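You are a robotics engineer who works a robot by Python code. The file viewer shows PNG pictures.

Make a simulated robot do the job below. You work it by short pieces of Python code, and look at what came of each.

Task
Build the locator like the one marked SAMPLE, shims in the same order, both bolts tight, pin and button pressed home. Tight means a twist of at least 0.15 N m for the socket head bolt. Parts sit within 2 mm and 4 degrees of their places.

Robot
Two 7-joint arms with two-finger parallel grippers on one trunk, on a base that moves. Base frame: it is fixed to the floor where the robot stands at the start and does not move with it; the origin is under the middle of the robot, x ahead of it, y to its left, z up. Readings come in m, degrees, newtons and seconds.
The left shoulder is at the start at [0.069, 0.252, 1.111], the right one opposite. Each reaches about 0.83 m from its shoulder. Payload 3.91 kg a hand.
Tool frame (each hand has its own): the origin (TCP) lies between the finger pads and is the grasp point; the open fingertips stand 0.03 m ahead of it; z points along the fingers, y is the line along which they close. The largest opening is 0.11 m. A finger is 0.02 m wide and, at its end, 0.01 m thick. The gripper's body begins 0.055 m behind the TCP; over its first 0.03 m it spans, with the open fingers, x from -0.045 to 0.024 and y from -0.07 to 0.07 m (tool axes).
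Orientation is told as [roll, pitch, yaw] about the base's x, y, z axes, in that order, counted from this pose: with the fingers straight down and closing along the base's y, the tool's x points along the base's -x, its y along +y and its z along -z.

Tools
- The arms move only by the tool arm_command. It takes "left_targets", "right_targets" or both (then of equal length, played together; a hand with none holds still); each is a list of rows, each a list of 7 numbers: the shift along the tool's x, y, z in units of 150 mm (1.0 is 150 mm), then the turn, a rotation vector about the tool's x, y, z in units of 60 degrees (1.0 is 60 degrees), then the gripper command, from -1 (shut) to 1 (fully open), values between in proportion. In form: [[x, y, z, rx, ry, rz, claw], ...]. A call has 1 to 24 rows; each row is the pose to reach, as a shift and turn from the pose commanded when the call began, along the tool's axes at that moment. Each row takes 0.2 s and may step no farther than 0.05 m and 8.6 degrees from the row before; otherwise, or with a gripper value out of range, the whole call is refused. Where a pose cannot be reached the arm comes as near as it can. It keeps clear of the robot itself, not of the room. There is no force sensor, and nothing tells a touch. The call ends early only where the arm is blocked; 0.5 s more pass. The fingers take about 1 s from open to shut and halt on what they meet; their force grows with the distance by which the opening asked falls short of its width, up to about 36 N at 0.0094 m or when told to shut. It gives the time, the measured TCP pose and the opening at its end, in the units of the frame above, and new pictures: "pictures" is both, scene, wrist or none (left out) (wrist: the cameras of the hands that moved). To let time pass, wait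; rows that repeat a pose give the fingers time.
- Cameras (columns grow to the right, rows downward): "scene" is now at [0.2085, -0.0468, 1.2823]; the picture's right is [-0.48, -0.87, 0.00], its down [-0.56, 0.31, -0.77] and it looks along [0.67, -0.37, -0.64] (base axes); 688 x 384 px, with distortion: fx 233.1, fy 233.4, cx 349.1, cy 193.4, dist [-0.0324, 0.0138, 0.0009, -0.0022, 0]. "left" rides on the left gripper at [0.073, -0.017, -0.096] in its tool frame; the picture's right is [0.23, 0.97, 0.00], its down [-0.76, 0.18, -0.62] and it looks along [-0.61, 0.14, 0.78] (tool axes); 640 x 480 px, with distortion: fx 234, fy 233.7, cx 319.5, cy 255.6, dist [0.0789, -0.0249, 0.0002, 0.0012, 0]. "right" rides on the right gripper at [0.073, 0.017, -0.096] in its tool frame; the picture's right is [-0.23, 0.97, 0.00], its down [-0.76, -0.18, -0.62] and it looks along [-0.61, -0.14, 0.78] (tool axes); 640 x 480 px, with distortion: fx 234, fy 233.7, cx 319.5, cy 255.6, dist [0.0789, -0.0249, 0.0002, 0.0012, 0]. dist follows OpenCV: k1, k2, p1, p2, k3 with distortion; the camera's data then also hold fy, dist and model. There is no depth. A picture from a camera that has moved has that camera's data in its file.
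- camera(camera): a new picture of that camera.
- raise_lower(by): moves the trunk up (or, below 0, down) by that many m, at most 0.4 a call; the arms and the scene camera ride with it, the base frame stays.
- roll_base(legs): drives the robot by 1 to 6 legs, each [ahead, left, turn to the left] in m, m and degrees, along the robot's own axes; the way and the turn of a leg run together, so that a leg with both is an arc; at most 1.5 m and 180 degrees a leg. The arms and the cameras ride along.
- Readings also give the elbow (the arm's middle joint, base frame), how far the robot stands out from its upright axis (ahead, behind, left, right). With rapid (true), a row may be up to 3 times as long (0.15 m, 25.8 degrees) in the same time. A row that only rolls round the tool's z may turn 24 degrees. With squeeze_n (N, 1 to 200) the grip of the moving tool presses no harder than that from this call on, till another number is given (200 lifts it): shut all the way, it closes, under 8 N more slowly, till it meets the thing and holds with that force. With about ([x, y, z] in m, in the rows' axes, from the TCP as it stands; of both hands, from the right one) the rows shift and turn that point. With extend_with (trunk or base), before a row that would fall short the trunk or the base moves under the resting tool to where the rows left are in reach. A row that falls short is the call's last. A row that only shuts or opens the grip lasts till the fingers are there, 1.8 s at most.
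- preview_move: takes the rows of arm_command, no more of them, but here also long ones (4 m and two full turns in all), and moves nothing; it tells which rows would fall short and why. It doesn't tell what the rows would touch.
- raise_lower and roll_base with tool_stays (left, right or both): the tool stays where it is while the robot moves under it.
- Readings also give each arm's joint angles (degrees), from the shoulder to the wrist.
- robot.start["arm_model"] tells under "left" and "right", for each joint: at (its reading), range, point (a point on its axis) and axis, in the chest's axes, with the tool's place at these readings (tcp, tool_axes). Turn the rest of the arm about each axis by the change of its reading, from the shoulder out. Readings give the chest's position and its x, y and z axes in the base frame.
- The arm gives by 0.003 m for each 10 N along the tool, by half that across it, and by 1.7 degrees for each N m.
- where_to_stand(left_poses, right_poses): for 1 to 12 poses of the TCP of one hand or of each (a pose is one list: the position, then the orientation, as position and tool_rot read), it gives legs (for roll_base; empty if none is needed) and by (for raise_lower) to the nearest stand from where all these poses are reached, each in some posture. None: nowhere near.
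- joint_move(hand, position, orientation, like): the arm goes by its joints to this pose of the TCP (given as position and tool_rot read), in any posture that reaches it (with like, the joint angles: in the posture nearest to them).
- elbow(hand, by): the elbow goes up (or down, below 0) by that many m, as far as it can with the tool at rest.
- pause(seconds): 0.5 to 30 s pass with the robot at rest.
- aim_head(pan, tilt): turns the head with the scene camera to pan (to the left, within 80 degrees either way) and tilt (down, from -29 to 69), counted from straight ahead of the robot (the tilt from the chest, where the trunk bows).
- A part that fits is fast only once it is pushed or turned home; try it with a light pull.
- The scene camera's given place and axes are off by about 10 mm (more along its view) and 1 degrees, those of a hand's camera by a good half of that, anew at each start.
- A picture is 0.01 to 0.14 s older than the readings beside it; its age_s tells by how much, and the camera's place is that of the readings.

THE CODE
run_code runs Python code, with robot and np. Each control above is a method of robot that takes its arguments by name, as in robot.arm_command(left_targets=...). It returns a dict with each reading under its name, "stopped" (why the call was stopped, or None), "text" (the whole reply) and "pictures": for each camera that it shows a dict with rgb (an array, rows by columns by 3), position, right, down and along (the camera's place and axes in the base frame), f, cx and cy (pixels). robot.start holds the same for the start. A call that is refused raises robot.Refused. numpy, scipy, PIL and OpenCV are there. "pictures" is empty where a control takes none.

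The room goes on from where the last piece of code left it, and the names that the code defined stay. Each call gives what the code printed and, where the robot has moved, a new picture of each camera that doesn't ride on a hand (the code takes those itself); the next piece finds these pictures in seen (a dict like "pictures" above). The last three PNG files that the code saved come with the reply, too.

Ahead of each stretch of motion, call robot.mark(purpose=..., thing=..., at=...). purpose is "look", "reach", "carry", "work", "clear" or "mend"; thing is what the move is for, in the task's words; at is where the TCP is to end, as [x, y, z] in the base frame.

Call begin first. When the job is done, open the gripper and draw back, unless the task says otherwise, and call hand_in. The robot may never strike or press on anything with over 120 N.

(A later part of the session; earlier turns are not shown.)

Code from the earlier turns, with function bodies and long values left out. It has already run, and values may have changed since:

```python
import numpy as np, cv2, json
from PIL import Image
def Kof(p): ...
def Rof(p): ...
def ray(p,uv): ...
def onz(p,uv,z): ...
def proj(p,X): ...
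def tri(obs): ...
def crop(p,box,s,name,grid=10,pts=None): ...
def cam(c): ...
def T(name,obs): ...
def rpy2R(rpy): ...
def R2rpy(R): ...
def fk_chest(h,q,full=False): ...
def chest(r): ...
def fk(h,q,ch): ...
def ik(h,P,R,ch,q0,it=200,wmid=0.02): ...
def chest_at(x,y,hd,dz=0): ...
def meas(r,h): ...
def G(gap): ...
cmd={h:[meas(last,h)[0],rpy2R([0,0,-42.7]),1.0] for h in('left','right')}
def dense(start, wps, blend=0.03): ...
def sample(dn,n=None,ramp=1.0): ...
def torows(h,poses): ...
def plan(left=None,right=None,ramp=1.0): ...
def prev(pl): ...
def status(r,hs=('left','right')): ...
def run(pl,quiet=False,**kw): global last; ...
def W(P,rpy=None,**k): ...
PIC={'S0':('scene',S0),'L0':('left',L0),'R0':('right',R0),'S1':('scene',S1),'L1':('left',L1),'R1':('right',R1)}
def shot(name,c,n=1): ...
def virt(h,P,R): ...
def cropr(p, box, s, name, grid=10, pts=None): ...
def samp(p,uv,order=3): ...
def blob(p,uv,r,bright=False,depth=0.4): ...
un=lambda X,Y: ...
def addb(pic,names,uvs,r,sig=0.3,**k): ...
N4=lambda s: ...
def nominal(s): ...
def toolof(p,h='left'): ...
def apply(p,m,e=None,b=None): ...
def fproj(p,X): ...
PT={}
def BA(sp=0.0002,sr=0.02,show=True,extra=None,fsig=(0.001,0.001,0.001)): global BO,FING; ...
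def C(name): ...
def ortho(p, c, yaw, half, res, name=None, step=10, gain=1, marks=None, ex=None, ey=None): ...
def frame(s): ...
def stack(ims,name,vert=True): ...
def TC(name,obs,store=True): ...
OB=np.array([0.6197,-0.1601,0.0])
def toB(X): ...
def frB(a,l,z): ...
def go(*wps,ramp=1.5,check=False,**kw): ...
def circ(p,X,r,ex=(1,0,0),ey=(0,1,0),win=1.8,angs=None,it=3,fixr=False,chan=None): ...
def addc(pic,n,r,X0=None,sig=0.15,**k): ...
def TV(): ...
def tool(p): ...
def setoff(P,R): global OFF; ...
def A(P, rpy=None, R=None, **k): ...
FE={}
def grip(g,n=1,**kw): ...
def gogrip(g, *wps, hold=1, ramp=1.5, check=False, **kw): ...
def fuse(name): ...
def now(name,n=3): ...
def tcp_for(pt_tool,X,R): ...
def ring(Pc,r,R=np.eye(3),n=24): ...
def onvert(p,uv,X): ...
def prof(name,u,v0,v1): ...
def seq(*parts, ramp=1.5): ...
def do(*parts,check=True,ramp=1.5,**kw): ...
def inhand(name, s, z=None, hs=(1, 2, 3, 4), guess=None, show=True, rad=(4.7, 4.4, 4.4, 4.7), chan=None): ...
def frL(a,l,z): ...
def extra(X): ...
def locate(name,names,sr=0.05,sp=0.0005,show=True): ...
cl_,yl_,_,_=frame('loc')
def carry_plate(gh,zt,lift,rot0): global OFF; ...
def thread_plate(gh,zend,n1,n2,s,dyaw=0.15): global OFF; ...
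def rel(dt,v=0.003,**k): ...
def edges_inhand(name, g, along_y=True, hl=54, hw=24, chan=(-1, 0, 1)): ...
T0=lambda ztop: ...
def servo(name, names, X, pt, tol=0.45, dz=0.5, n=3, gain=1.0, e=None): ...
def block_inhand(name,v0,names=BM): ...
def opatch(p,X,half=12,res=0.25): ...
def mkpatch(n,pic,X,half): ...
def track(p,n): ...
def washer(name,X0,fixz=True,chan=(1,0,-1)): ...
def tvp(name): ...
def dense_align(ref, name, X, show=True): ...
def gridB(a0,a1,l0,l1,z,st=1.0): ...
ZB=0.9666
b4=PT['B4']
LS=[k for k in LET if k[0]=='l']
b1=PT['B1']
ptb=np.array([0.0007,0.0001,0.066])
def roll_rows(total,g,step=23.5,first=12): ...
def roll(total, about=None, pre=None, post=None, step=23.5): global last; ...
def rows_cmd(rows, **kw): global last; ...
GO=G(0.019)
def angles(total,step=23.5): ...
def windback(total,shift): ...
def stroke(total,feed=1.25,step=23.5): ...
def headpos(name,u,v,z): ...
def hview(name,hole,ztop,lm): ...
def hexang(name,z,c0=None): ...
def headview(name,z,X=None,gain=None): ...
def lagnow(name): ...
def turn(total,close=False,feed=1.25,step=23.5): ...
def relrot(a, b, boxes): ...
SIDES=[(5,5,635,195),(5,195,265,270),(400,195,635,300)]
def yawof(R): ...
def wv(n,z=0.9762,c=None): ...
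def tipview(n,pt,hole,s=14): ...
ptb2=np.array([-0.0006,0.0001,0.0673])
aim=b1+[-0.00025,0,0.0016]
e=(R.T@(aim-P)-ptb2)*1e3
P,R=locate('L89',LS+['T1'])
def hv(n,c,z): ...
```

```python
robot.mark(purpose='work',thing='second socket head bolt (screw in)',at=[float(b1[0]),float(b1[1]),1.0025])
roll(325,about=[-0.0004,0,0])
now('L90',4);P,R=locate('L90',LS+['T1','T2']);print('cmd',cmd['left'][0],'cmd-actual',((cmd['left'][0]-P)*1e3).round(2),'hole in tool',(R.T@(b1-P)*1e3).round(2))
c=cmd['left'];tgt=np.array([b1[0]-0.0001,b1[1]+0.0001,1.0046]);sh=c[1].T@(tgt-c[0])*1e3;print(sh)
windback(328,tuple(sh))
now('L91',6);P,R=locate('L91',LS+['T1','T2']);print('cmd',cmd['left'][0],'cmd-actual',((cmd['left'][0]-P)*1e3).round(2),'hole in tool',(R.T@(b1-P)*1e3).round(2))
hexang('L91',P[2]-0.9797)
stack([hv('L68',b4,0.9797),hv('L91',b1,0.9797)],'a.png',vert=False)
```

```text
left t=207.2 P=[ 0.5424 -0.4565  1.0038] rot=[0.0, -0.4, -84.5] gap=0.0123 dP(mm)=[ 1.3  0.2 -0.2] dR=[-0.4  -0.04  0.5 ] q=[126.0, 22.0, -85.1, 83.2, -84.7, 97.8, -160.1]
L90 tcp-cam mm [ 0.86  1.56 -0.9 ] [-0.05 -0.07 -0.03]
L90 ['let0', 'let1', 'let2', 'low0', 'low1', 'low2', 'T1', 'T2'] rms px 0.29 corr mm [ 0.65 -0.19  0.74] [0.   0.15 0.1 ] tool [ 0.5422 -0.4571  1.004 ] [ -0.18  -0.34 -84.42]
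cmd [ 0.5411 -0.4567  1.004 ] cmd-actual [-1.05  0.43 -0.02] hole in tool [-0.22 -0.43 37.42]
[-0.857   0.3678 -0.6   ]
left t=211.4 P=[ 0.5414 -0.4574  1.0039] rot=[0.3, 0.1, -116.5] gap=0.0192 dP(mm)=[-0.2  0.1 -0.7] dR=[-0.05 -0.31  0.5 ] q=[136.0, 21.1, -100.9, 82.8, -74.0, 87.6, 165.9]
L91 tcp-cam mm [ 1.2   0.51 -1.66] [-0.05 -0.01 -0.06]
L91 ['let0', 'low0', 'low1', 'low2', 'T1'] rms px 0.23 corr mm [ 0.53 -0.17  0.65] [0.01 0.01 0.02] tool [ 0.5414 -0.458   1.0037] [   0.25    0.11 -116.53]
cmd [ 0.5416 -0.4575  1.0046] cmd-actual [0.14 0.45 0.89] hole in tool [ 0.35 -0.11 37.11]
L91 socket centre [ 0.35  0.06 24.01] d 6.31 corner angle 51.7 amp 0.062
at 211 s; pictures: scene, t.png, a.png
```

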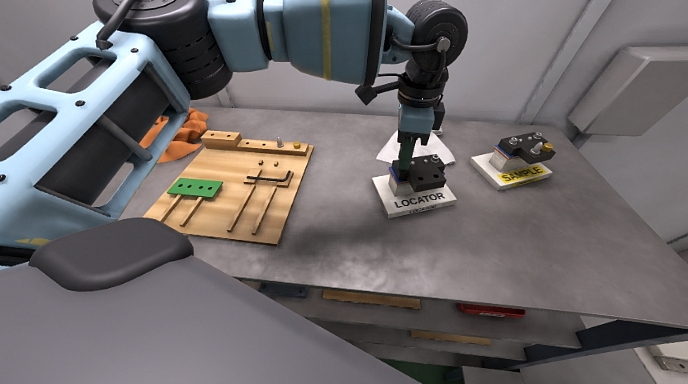

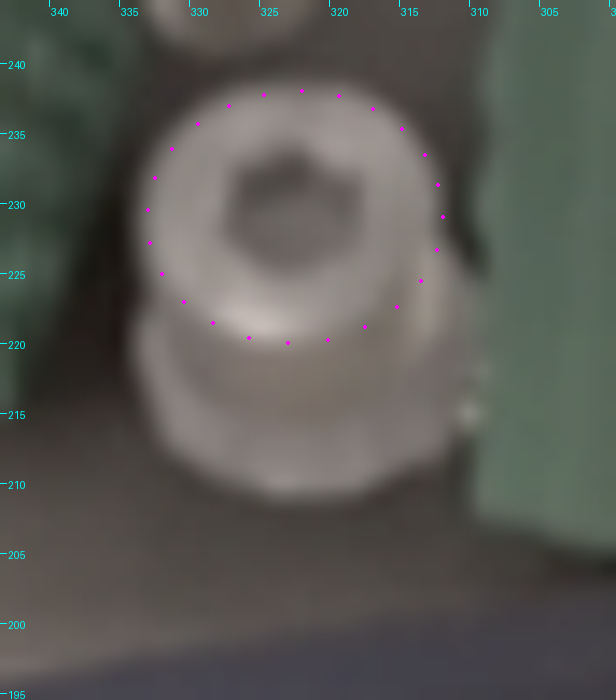

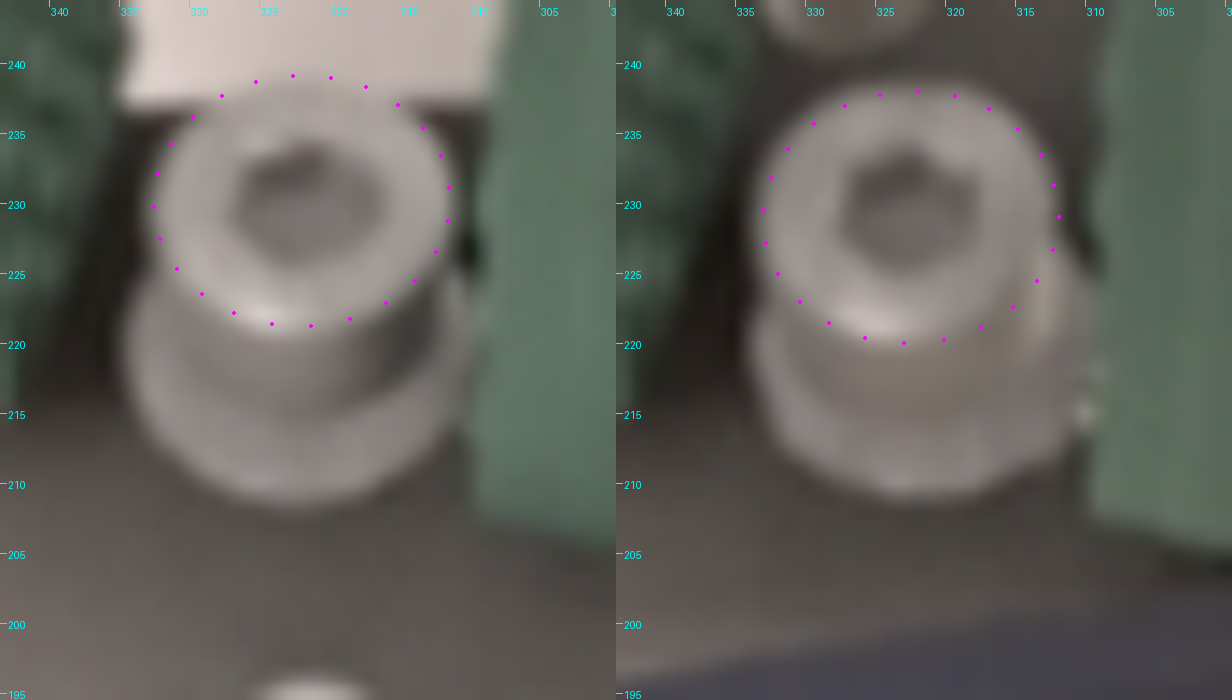

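```python
z=0.9797;ims=[hv('L91',b1,z)]
for n,dz in(('L92',-0.75),('L93',-0.9)):
    r=stroke(332)
    if r['stopped']: break
    r=windback(332,(0,0,dz));z-=0.00115
    now(n,6);P,R=locate(n,LS+['T1','T2'],show=False);print(P,'cmd-actual',((cmd['left'][0]-P)*1e3).round(2),'hole in tool',(R.T@(b1-P)*1e3).round(2))
    hexang(n,P[2]-z);ims.append(hv(n,b1,z))
    if r['stopped']: break
stack(ims,'a.png',vert=False)
```

```text
left t=215.4 P=[ 0.5416 -0.459   1.0033] rot=[-0.2, -0.2, -88.9] gap=0.0113 dP(mm)=[ 0.  -1.5 -0.1] dR=[-0.2  0.2  0.1] q=[125.6, 21.8, -85.5, 82.7, -84.7, 97.4, -164.7]
left t=219.5 P=[ 0.5397 -0.4561  1.0033] rot=[0.2, 0.1, -116.8] gap=0.0195 dP(mm)=[-1.9  1.4 -0.9] dR=[-0.   -0.22  0.2 ] q=[135.7, 21.1, -100.7, 83.0, -74.3, 87.6, 165.8]
L92 tcp-cam mm [ 2.08 -1.24 -0.28] [ 0.05 -0.03 -0.12]
[ 0.5406 -0.4574  1.0029] cmd-actual [ 0.98 -0.09  1.31] hole in tool [ 0.24  0.89 36.3 ]
L92 socket centre [ 0.23  1.29 24.34] d 6.42 corner angle 26.2 amp 0.064
left t=223.6 P=[ 0.5421 -0.4577  1.0021] rot=[0.1, -0.2, -89.3] gap=0.012 dP(mm)=[ 0.5 -0.2 -0.9] dR=[-0.2 -0.1 -0.3] q=[124.3, 21.8, -84.3, 82.9, -85.9, 98.0, -165.0]
left t=227.7 P=[ 0.541  -0.4564  1.0032] rot=[0.2, 0.0, -116.5] gap=0.0189 dP(mm)=[-0.6  1.1 -0.7] dR=[-0.09 -0.18  0.5 ] q=[135.9, 21.3, -100.5, 83.1, -74.2, 87.8, 166.0]
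L93 tcp-cam mm [ 0.63  0.56 -1.11] [ 0.06  0.   -0.07]
[ 0.5407 -0.4573  1.0028] cmd-actual [ 0.84 -0.19  1.11] hole in tool [ 0.17  0.81 36.24]
L93 socket centre [ 0.1   0.99 25.44] d 6.6 corner angle 59.4 amp 0.017
at 228 s; pictures: scene, t.png, a.png
```

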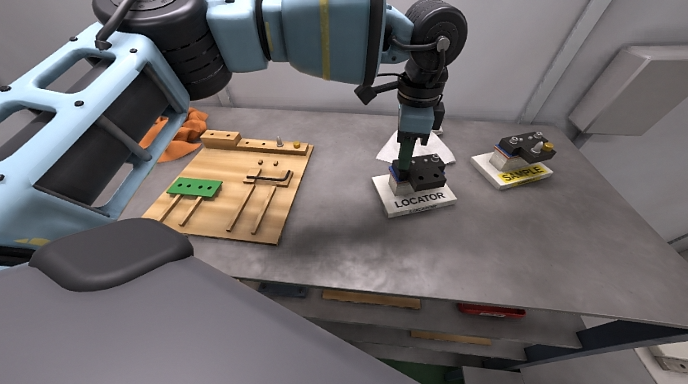

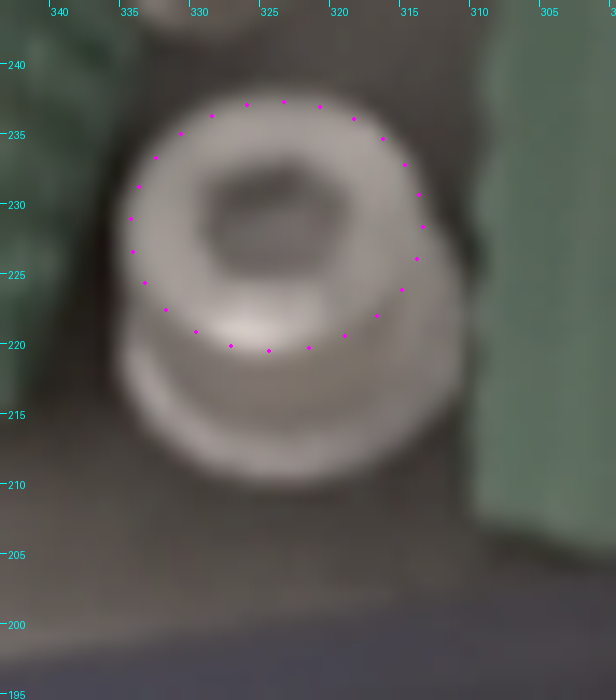

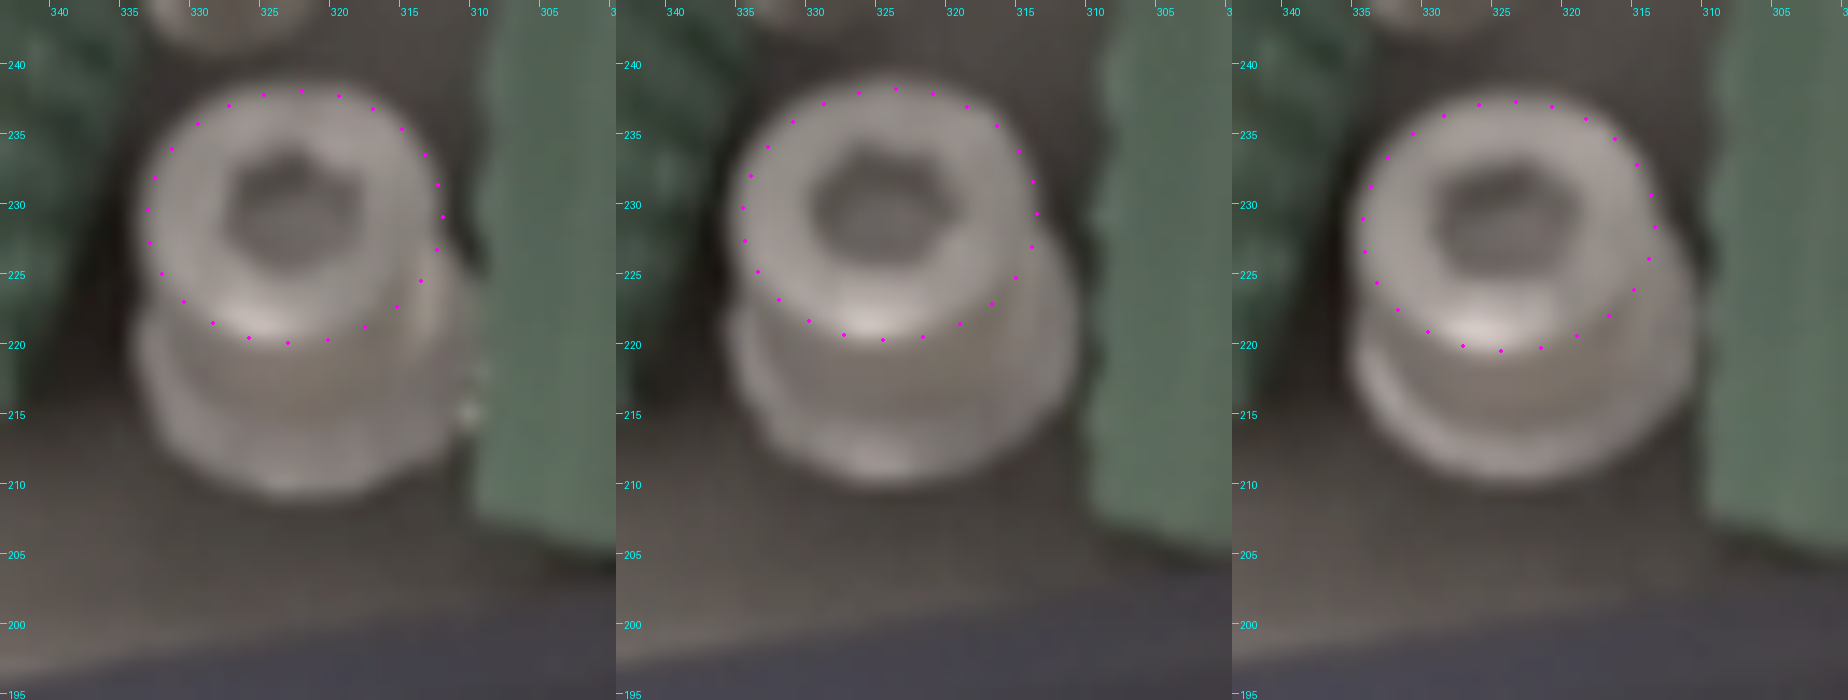

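```python
r=stroke(332)
if not r['stopped']:
    r=windback(332,(0,0.2,-1.0));z=0.97625
    n='L94';now(n,6);P,R=locate(n,LS+['T1','T2'],show=False);print(P,'cmd-actual',((cmd['left'][0]-P)*1e3).round(2),'hole in tool',(R.T@(b1-P)*1e3).round(2))
    hexang(n,P[2]-z);stack([hv('L93',b1,0.9774),hv(n,b1,z),hv('L72',b4,z)],'a.png',vert=False)
```

```text
left t=231.8 P=[ 0.5417 -0.4563  1.003 ] rot=[0.0, -0.1, -88.8] gap=0.0105 dP(mm)=[0.1 1.2 0.2] dR=[-0.1 -0.   0.2] q=[124.1, 21.6, -84.0, 82.7, -86.1, 98.4, -164.7]
left t=235.9 P=[ 0.5416 -0.4558  1.0028] rot=[0.0, 0.3, -116.6] gap=0.0195 dP(mm)=[-0.2  1.7 -1. ] dR=[ 0.27 -0.14  0.4 ] q=[135.0, 21.3, -99.9, 82.8, -74.9, 88.2, 166.1]
L94 tcp-cam mm [ 1.3  -0.95 -0.71] [0.08 0.12 0.01]
[ 0.5419 -0.4575  1.0021] cmd-actual [-0.13 -0.05  1.68] hole in tool [-0.37 -0.15 35.51]
L94 socket centre [-0.48  0.27 25.86] d 6.53 corner angle 32.2 amp 0.027
at 236 s; pictures: scene, t.png, a.png
```

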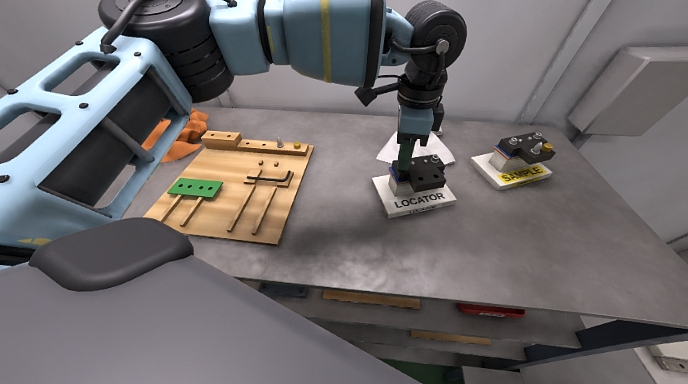

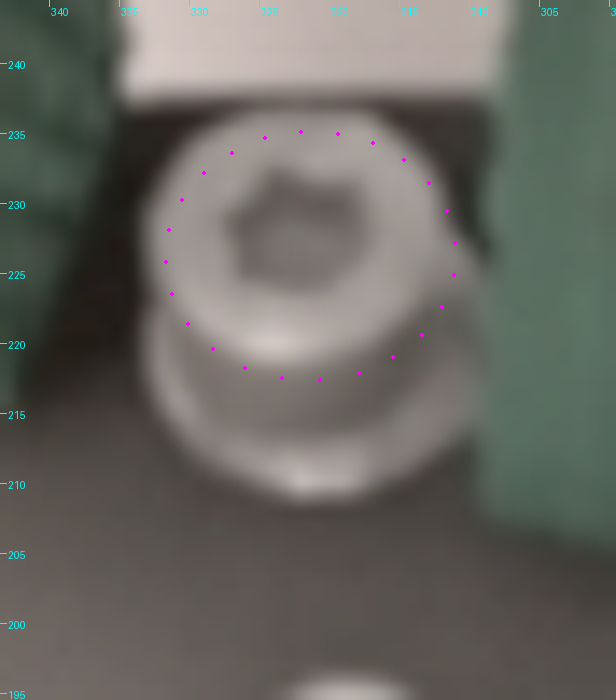

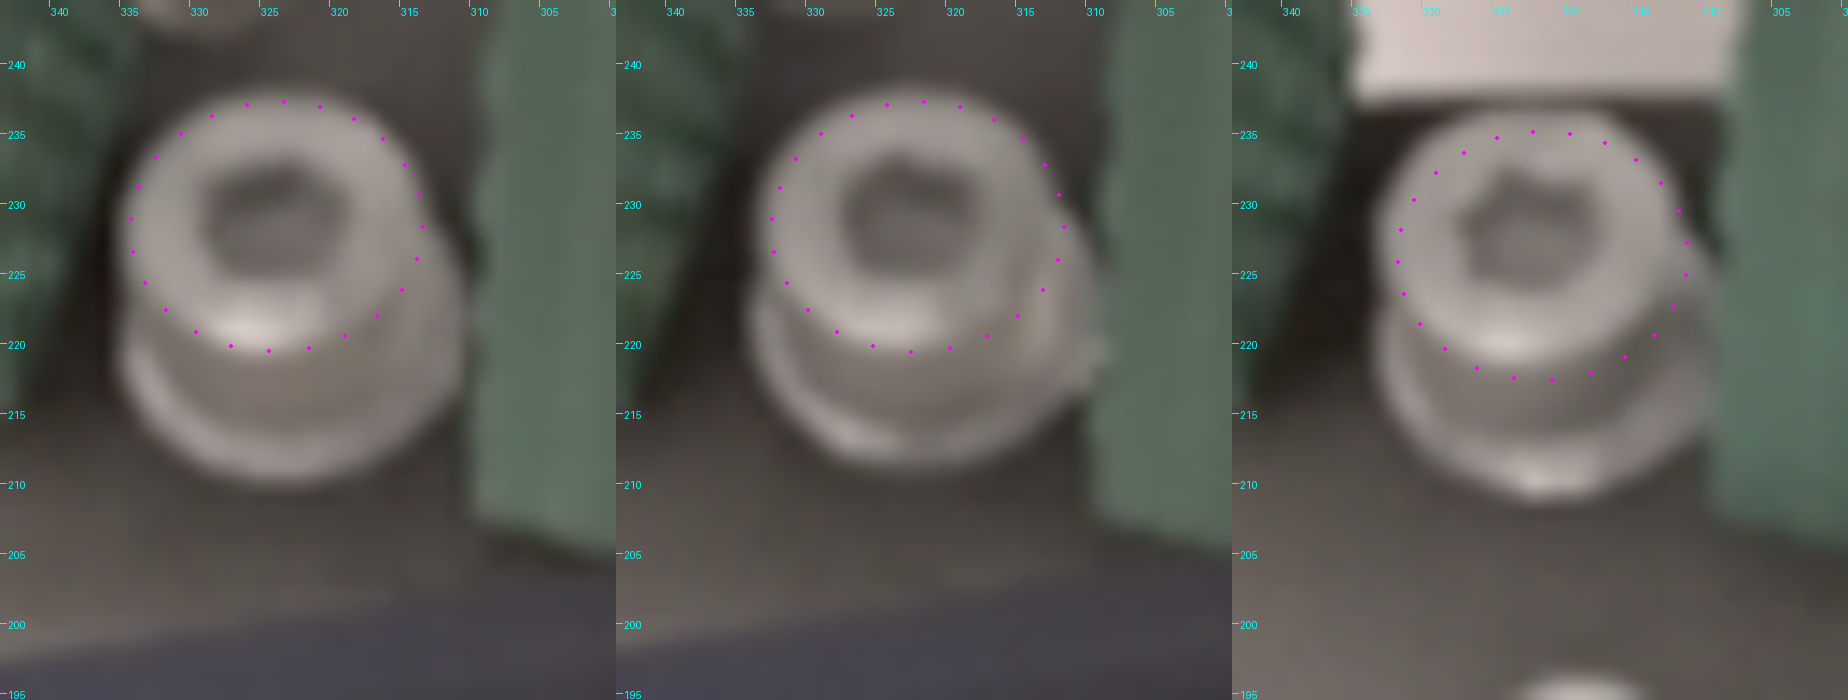

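```python
robot.mark(purpose='work',thing='second socket head bolt (tighten)',at=[float(b1[0]),float(b1[1]),1.0025])
an=[12,35,58,81,104,127,150,173,196,217,235,248,255,258,259.2,259.9,260.4,260.7,260.9,261.0]
r=rows_cmd([(0,0,0,0,-1)]+[(0,0,0.5*min(a,150)/150,a,-1) for a in an])
now('L95',6)
grip(GO)
now('L96',6)
x=relrot('L95','L96',SIDES);print('twist N m',abs(np.degrees(x[5]))/1.7)
n='L96';P,R=locate(n,LS+['T1','T2']);print(P,'cmd-actual',((cmd['left'][0]-P)*1e3).round(2),'hole in tool',(R.T@(b1-P)*1e3).round(2))
hv(n,b1,0.9762)
Image.fromarray(PIC[n][1]['rgb']).rotate(180).resize((1280,960),Image.BICUBIC).save('b.png')
```

```text
left t=240.5 P=[ 0.5419 -0.4574  1.0027] rot=[-0.3, 0.1, -17.4] gap=0.0122 dP(mm)=[ 0.1  0.1 -0.6] dR=[-0.26  0.19  0.6 ] q=[125.8, 21.9, -86.7, 82.9, -84.4, 96.4, -93.4]
L95 tcp-cam mm [ 0.39  1.17 -1.11] [-0.03  0.25 -0.07]
left t=241.1 P=[ 0.5412 -0.4568  1.002 ] rot=[-0.3, -0.1, -17.9] gap=0.0189 dP(mm)=[-0.6  0.7 -1.3] dR=[-0.32 -0.    0.1 ] q=[125.7, 21.9, -86.7, 83.1, -84.4, 96.3, -93.8]
L96 tcp-cam mm [0.63 0.86 0.22] [ 0.04  0.14 -0.06]
L95 -> L96 shift mm [-1.38  0.29 -0.  ] turn deg [ 0.024 -0.001 -0.558] 24582
twist N m 0.32806393737729395
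L96 ['let0', 'low0'] rms px 0.02 corr mm [-0.3  -0.03 -0.06] [-0.    0.01  0.  ] tool [ 0.541  -0.4573  1.002 ] [ -0.28  -0.18 -17.94]
[ 0.541  -0.4573  1.002 ] cmd-actual [ 0.73 -0.18  1.25] hole in tool [-0.57  0.09 35.44]
at 241 s; pictures: scene, t.png, b.png
```

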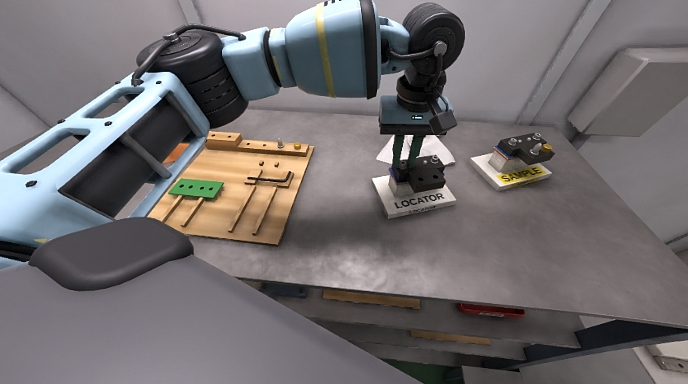

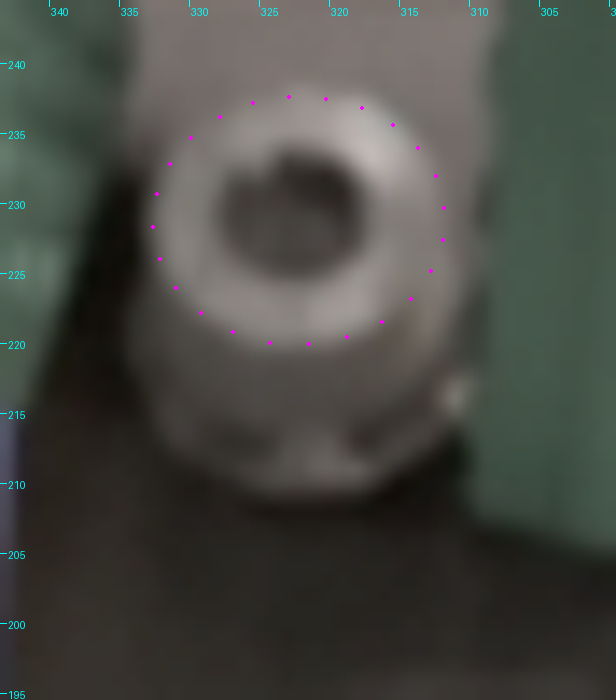

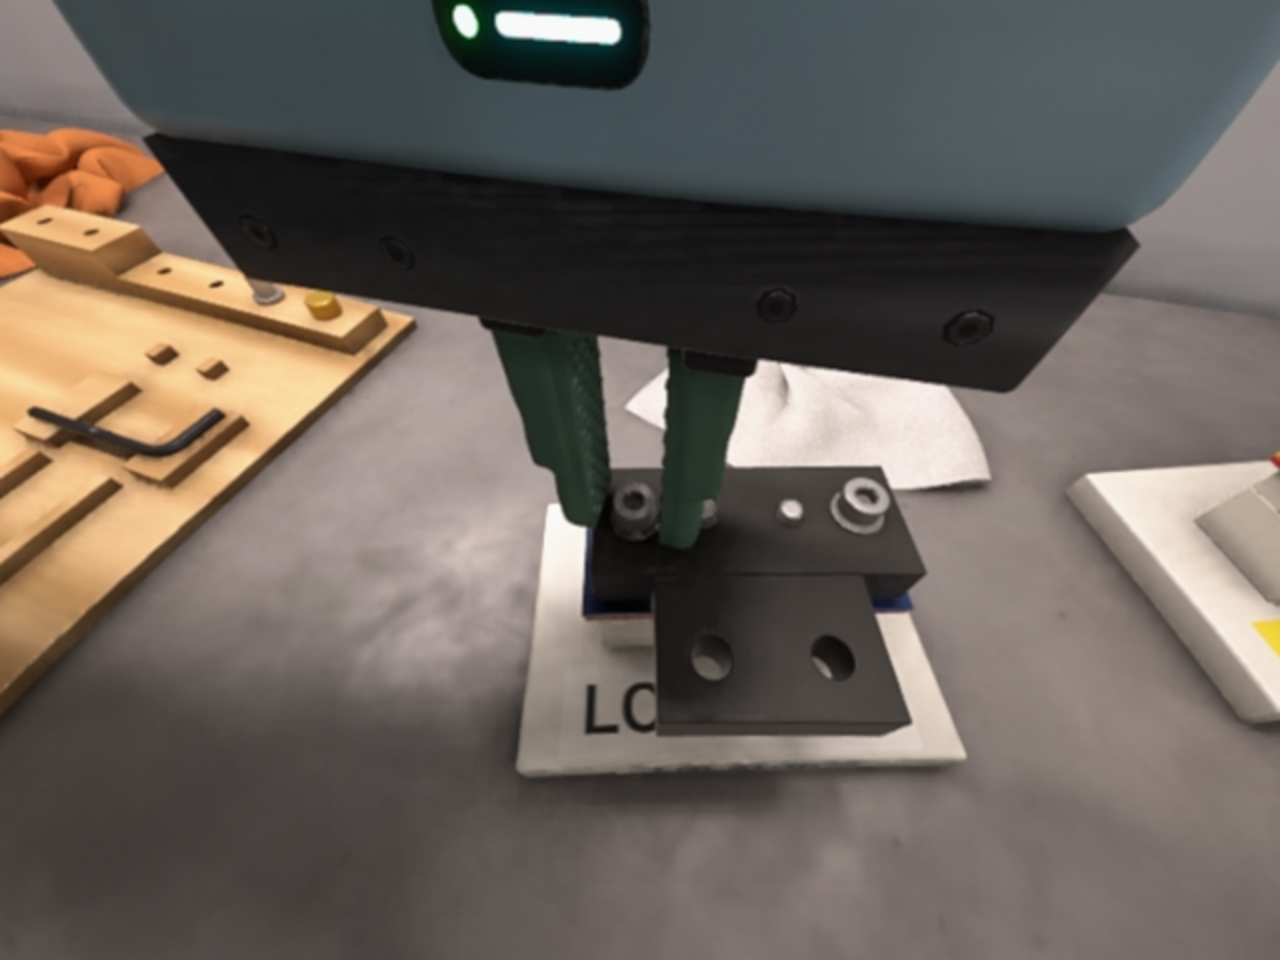

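```python
Xp=frB(163,2.5,0);Xp[2]=0.915;print(Xp,OB)
L=[]
for n,(c,p0) in PIC.items():
    if c!='left': continue
    try: p=C(n)
    except Exception as e: continue
    d=Xp-p['position'];uv=fproj(p,Xp)[0]
    if d@p['along']>0.03 and 20<uv[0]<620 and 20<uv[1]<300: L.append((np.linalg.norm(d).round(3),n,uv.round(0),tool(p)[0].round(3),R2rpy(tool(p)[1]).round(0)))
for l in sorted(L,key=lambda x:x[0])[:16]: print(l)
Xs=np.array([0.5,-0.77,0.97]);L=[]
for n,(c,p0) in PIC.items():
    if c!='left': continue
    try: p=C(n)
    except Exception as e: continue
    d=Xs-p['position'];uv=fproj(p,Xs)[0]
    if d@p['along']>0.03 and 20<uv[0]<620 and 20<uv[1]<300: L.append((np.linalg.norm(d).round(3),n,uv.round(0)))
print(sorted(L,key=lambda x:x[0])[:8])
```

```text
[ 0.7697 -0.2239  0.915 ] [ 0.6197 -0.1601  0.    ]
(np.float64(0.155), 'L6', array([249., 206.]), array([ 0.789, -0.182,  0.949]), array([  0.,   0., -24.]))
(np.float64(0.155), 'L7', array([249., 206.]), array([ 0.789, -0.182,  0.949]), array([  0.,   0., -24.]))
(np.float64(0.161), 'L30', array([305., 292.]), array([ 0.736, -0.209,  0.938]), array([ -0.,  18., -20.]))
(np.float64(0.168), 'L16', array([167., 188.]), array([ 0.807, -0.14 ,  0.949]), array([  0.,  -0., -24.]))
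(np.float64(0.176), 'L5', array([257., 186.]), array([ 0.791, -0.182,  0.974]), array([ -0.,  -0., -24.]))
(np.float64(0.187), 'L15', array([186., 178.]), array([ 0.804, -0.139,  0.971]), array([ -0.,   0., -24.]))
(np.float64(0.219), 'L40', array([ 67., 289.]), array([ 0.765, -0.063,  0.924]), array([  0.,   0., -24.]))
(np.float64(0.233), 'L39', array([ 99., 263.]), array([ 0.764, -0.062,  0.949]), array([ -0.,   0., -24.]))
(np.float64(0.277), 'L4', array([263., 255.]), array([ 0.675, -0.164,  1.028]), array([ -0.,   0., -10.]))
(np.float64(0.45), 'L3', array([601., 282.]), array([ 0.534, -0.499,  1.02 ]), array([ -0.,  -8., -30.]))
(np.float64(0.588), 'L1', array([491., 257.]), array([ 0.409, -0.414,  1.187]), array([ -0.,  -0., -43.]))
(np.float64(0.605), 'L0', array([160., 274.]), array([0.431, 0.037, 1.187]), array([-0., -0., -0.]))
[(np.float64(0.212), 'L2', array([262., 139.])), (np.float64(0.278), 'L10', array([381., 277.])), (np.float64(0.279), 'L9', array([410., 288.])), (np.float64(0.284), 'L8', array([121., 179.])), (np.float64(0.293), 'L44', array([408., 283.])), (np.float64(0.295), 'L43', array([248., 232.])), (np.float64(0.296), 'L42', array([207., 218.])), (np.float64(0.301), 'L41', array([165., 202.]))]
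at 241 s; pictures: none, as the robot has not moved
```

```python
ims=[]
for n in('L6','L5'):
    p=C(n);a=fproj(p,Xp)[0];b=fproj(p,frB(163,-44,0)+[0,0,0.91])[0]
    cropr(PIC[n][1],(b[0]-25,min(a[1],b[1])-28,a[0]+22,max(a[1],b[1])+30),11,'t.png',grid=10);ims.append(Image.open('t.png').copy())
stack(ims,'a.png')
n='L2';p=C(n);a=fproj(p,Xs)[0]
cropr(PIC[n][1],(a[0]-75,a[1]-45,a[0]+65,a[1]+75),8,'b.png',grid=10)
```

```text
at 241 s; pictures: t.png, a.png, b.png
```

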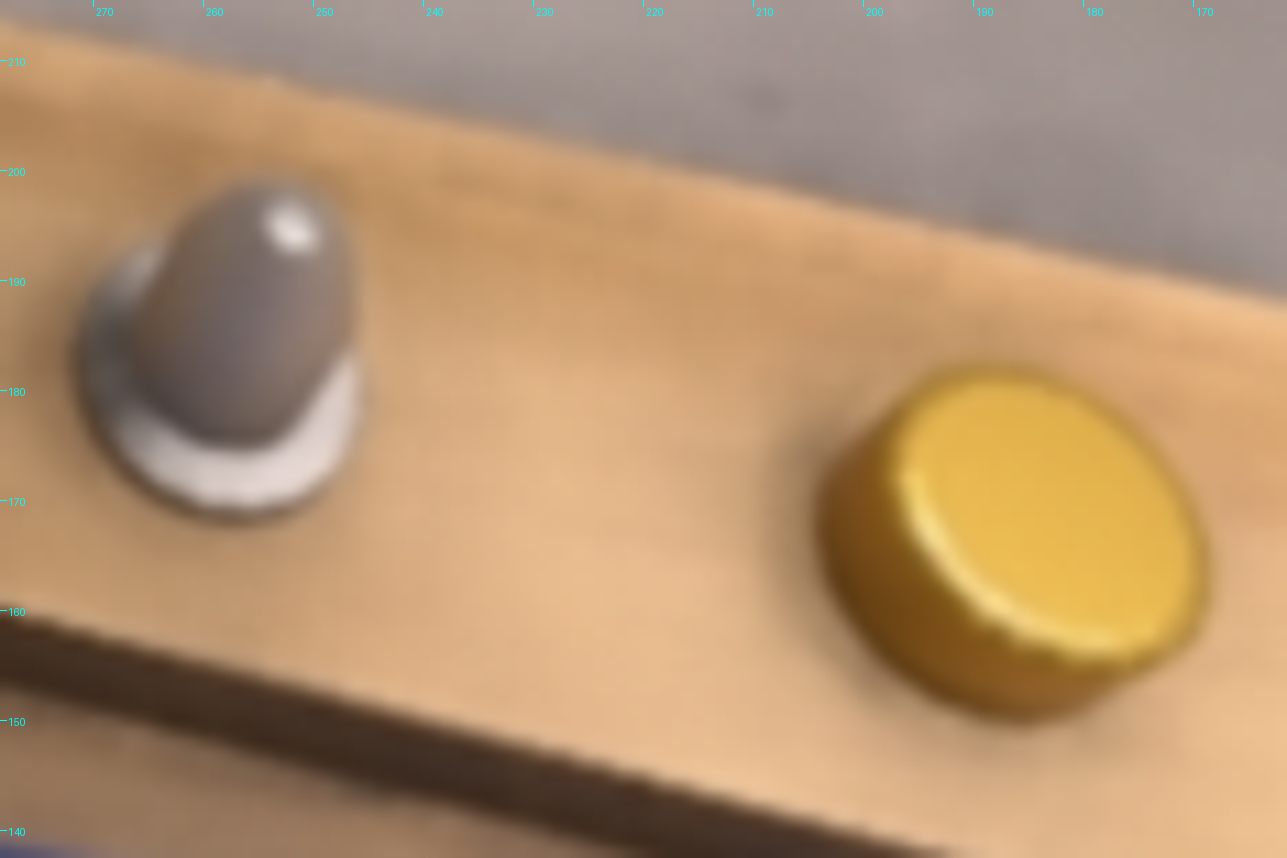

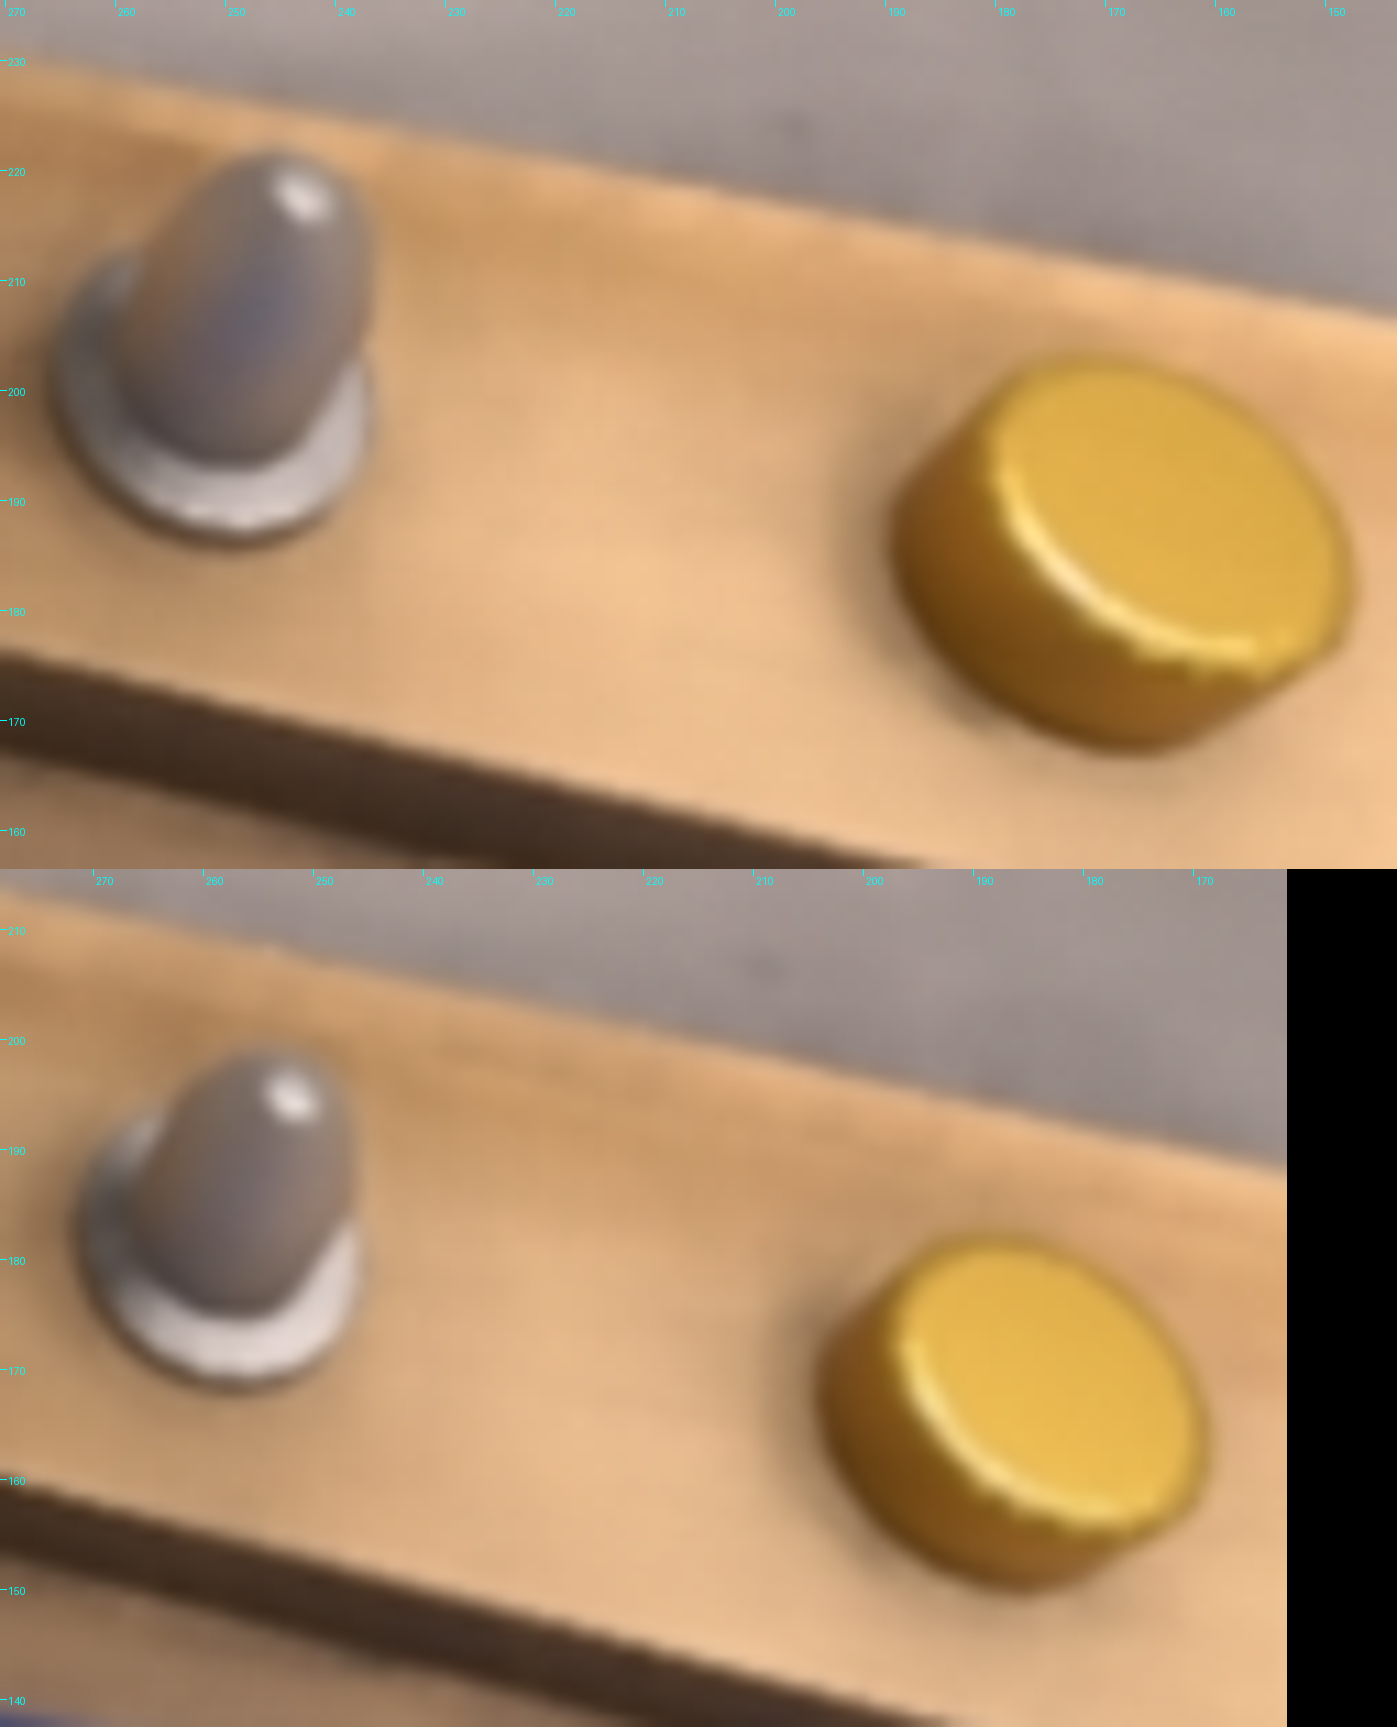

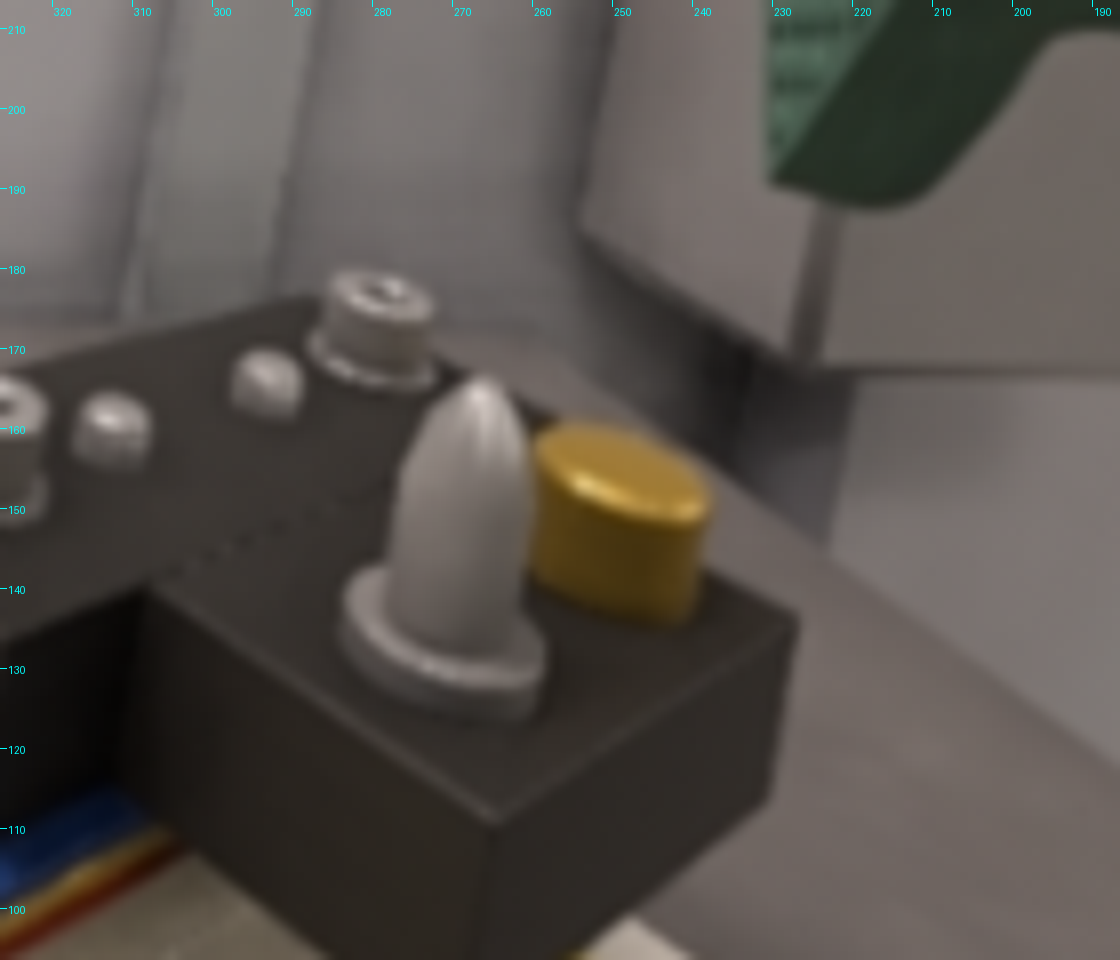

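```python
Xpin=np.array([0.7695,-0.224,0.908]);Xbt=frB(163,-43.6,0)+[0,0,0.915]
for n in('L5','L6','L15','L16'):
    p=C(n)
    X,r_,e=circ(p,Xbt,9.7,win=2.5);print(n,'button',X.round(4),round(2*r_,2),round(e,2))
    X,r_,e=circ(p,Xpin,9,win=2.0);print(n,'collar',X.round(4),round(2*r_,2),round(e,2))
ims=[]
for n in('L6','L16'):
    p=C(n);a=fproj(p,Xp)[0];b=fproj(p,Xbt)[0]
    pts=np.vstack([fproj(p,ring(Xpin,0.009)),fproj(p,ring(Xpin,0.006)),fproj(p,ring(Xpin+[0,0,0.010],0.006)),fproj(p,Xpin+[0,0,0.022]),fproj(p,ring(Xbt,0.01)),fproj(p,ring(Xbt-[0,0,0.01],0.01))])
    cropr(PIC[n][1],(b[0]-25,min(a[1],b[1])-28,a[0]+25,max(a[1],b[1])+25),9,'t.png',grid=10,pts=pts);ims.append(Image.open('t.png').copy())
stack(ims,'a.png')
print(FE['T1'],FE['T2'])
p=C('L96')
ortho(p,frL(-43,0,ZB),yl_,(22,34),0.06,'b.png',gain=2.2,marks=[(0,16,5),(0,-16,5)])
```

```text
L5 button [ 0.7509 -0.267   0.915 ] 16.48 0.24
L5 collar [ 0.7698 -0.2238  0.908 ] 17.89 0.5
L6 button [ 0.7513 -0.2673  0.915 ] 16.96 0.27
L6 collar [ 0.7698 -0.2236  0.908 ] 17.97 0.34
L15 button [ 0.751  -0.2674  0.915 ] 17.18 0.37
L15 collar [ 0.7694 -0.2232  0.908 ] 17.27 0.39
L16 button [ 0.7513 -0.2673  0.915 ] 17.16 0.42
L16 collar [ 0.7695 -0.2234  0.908 ] 18.14 0.46
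(5.3, (1, 1, 1), None) (5.3, (1, 1, 1), None)
at 241 s; pictures: t.png, a.png, b.png
```

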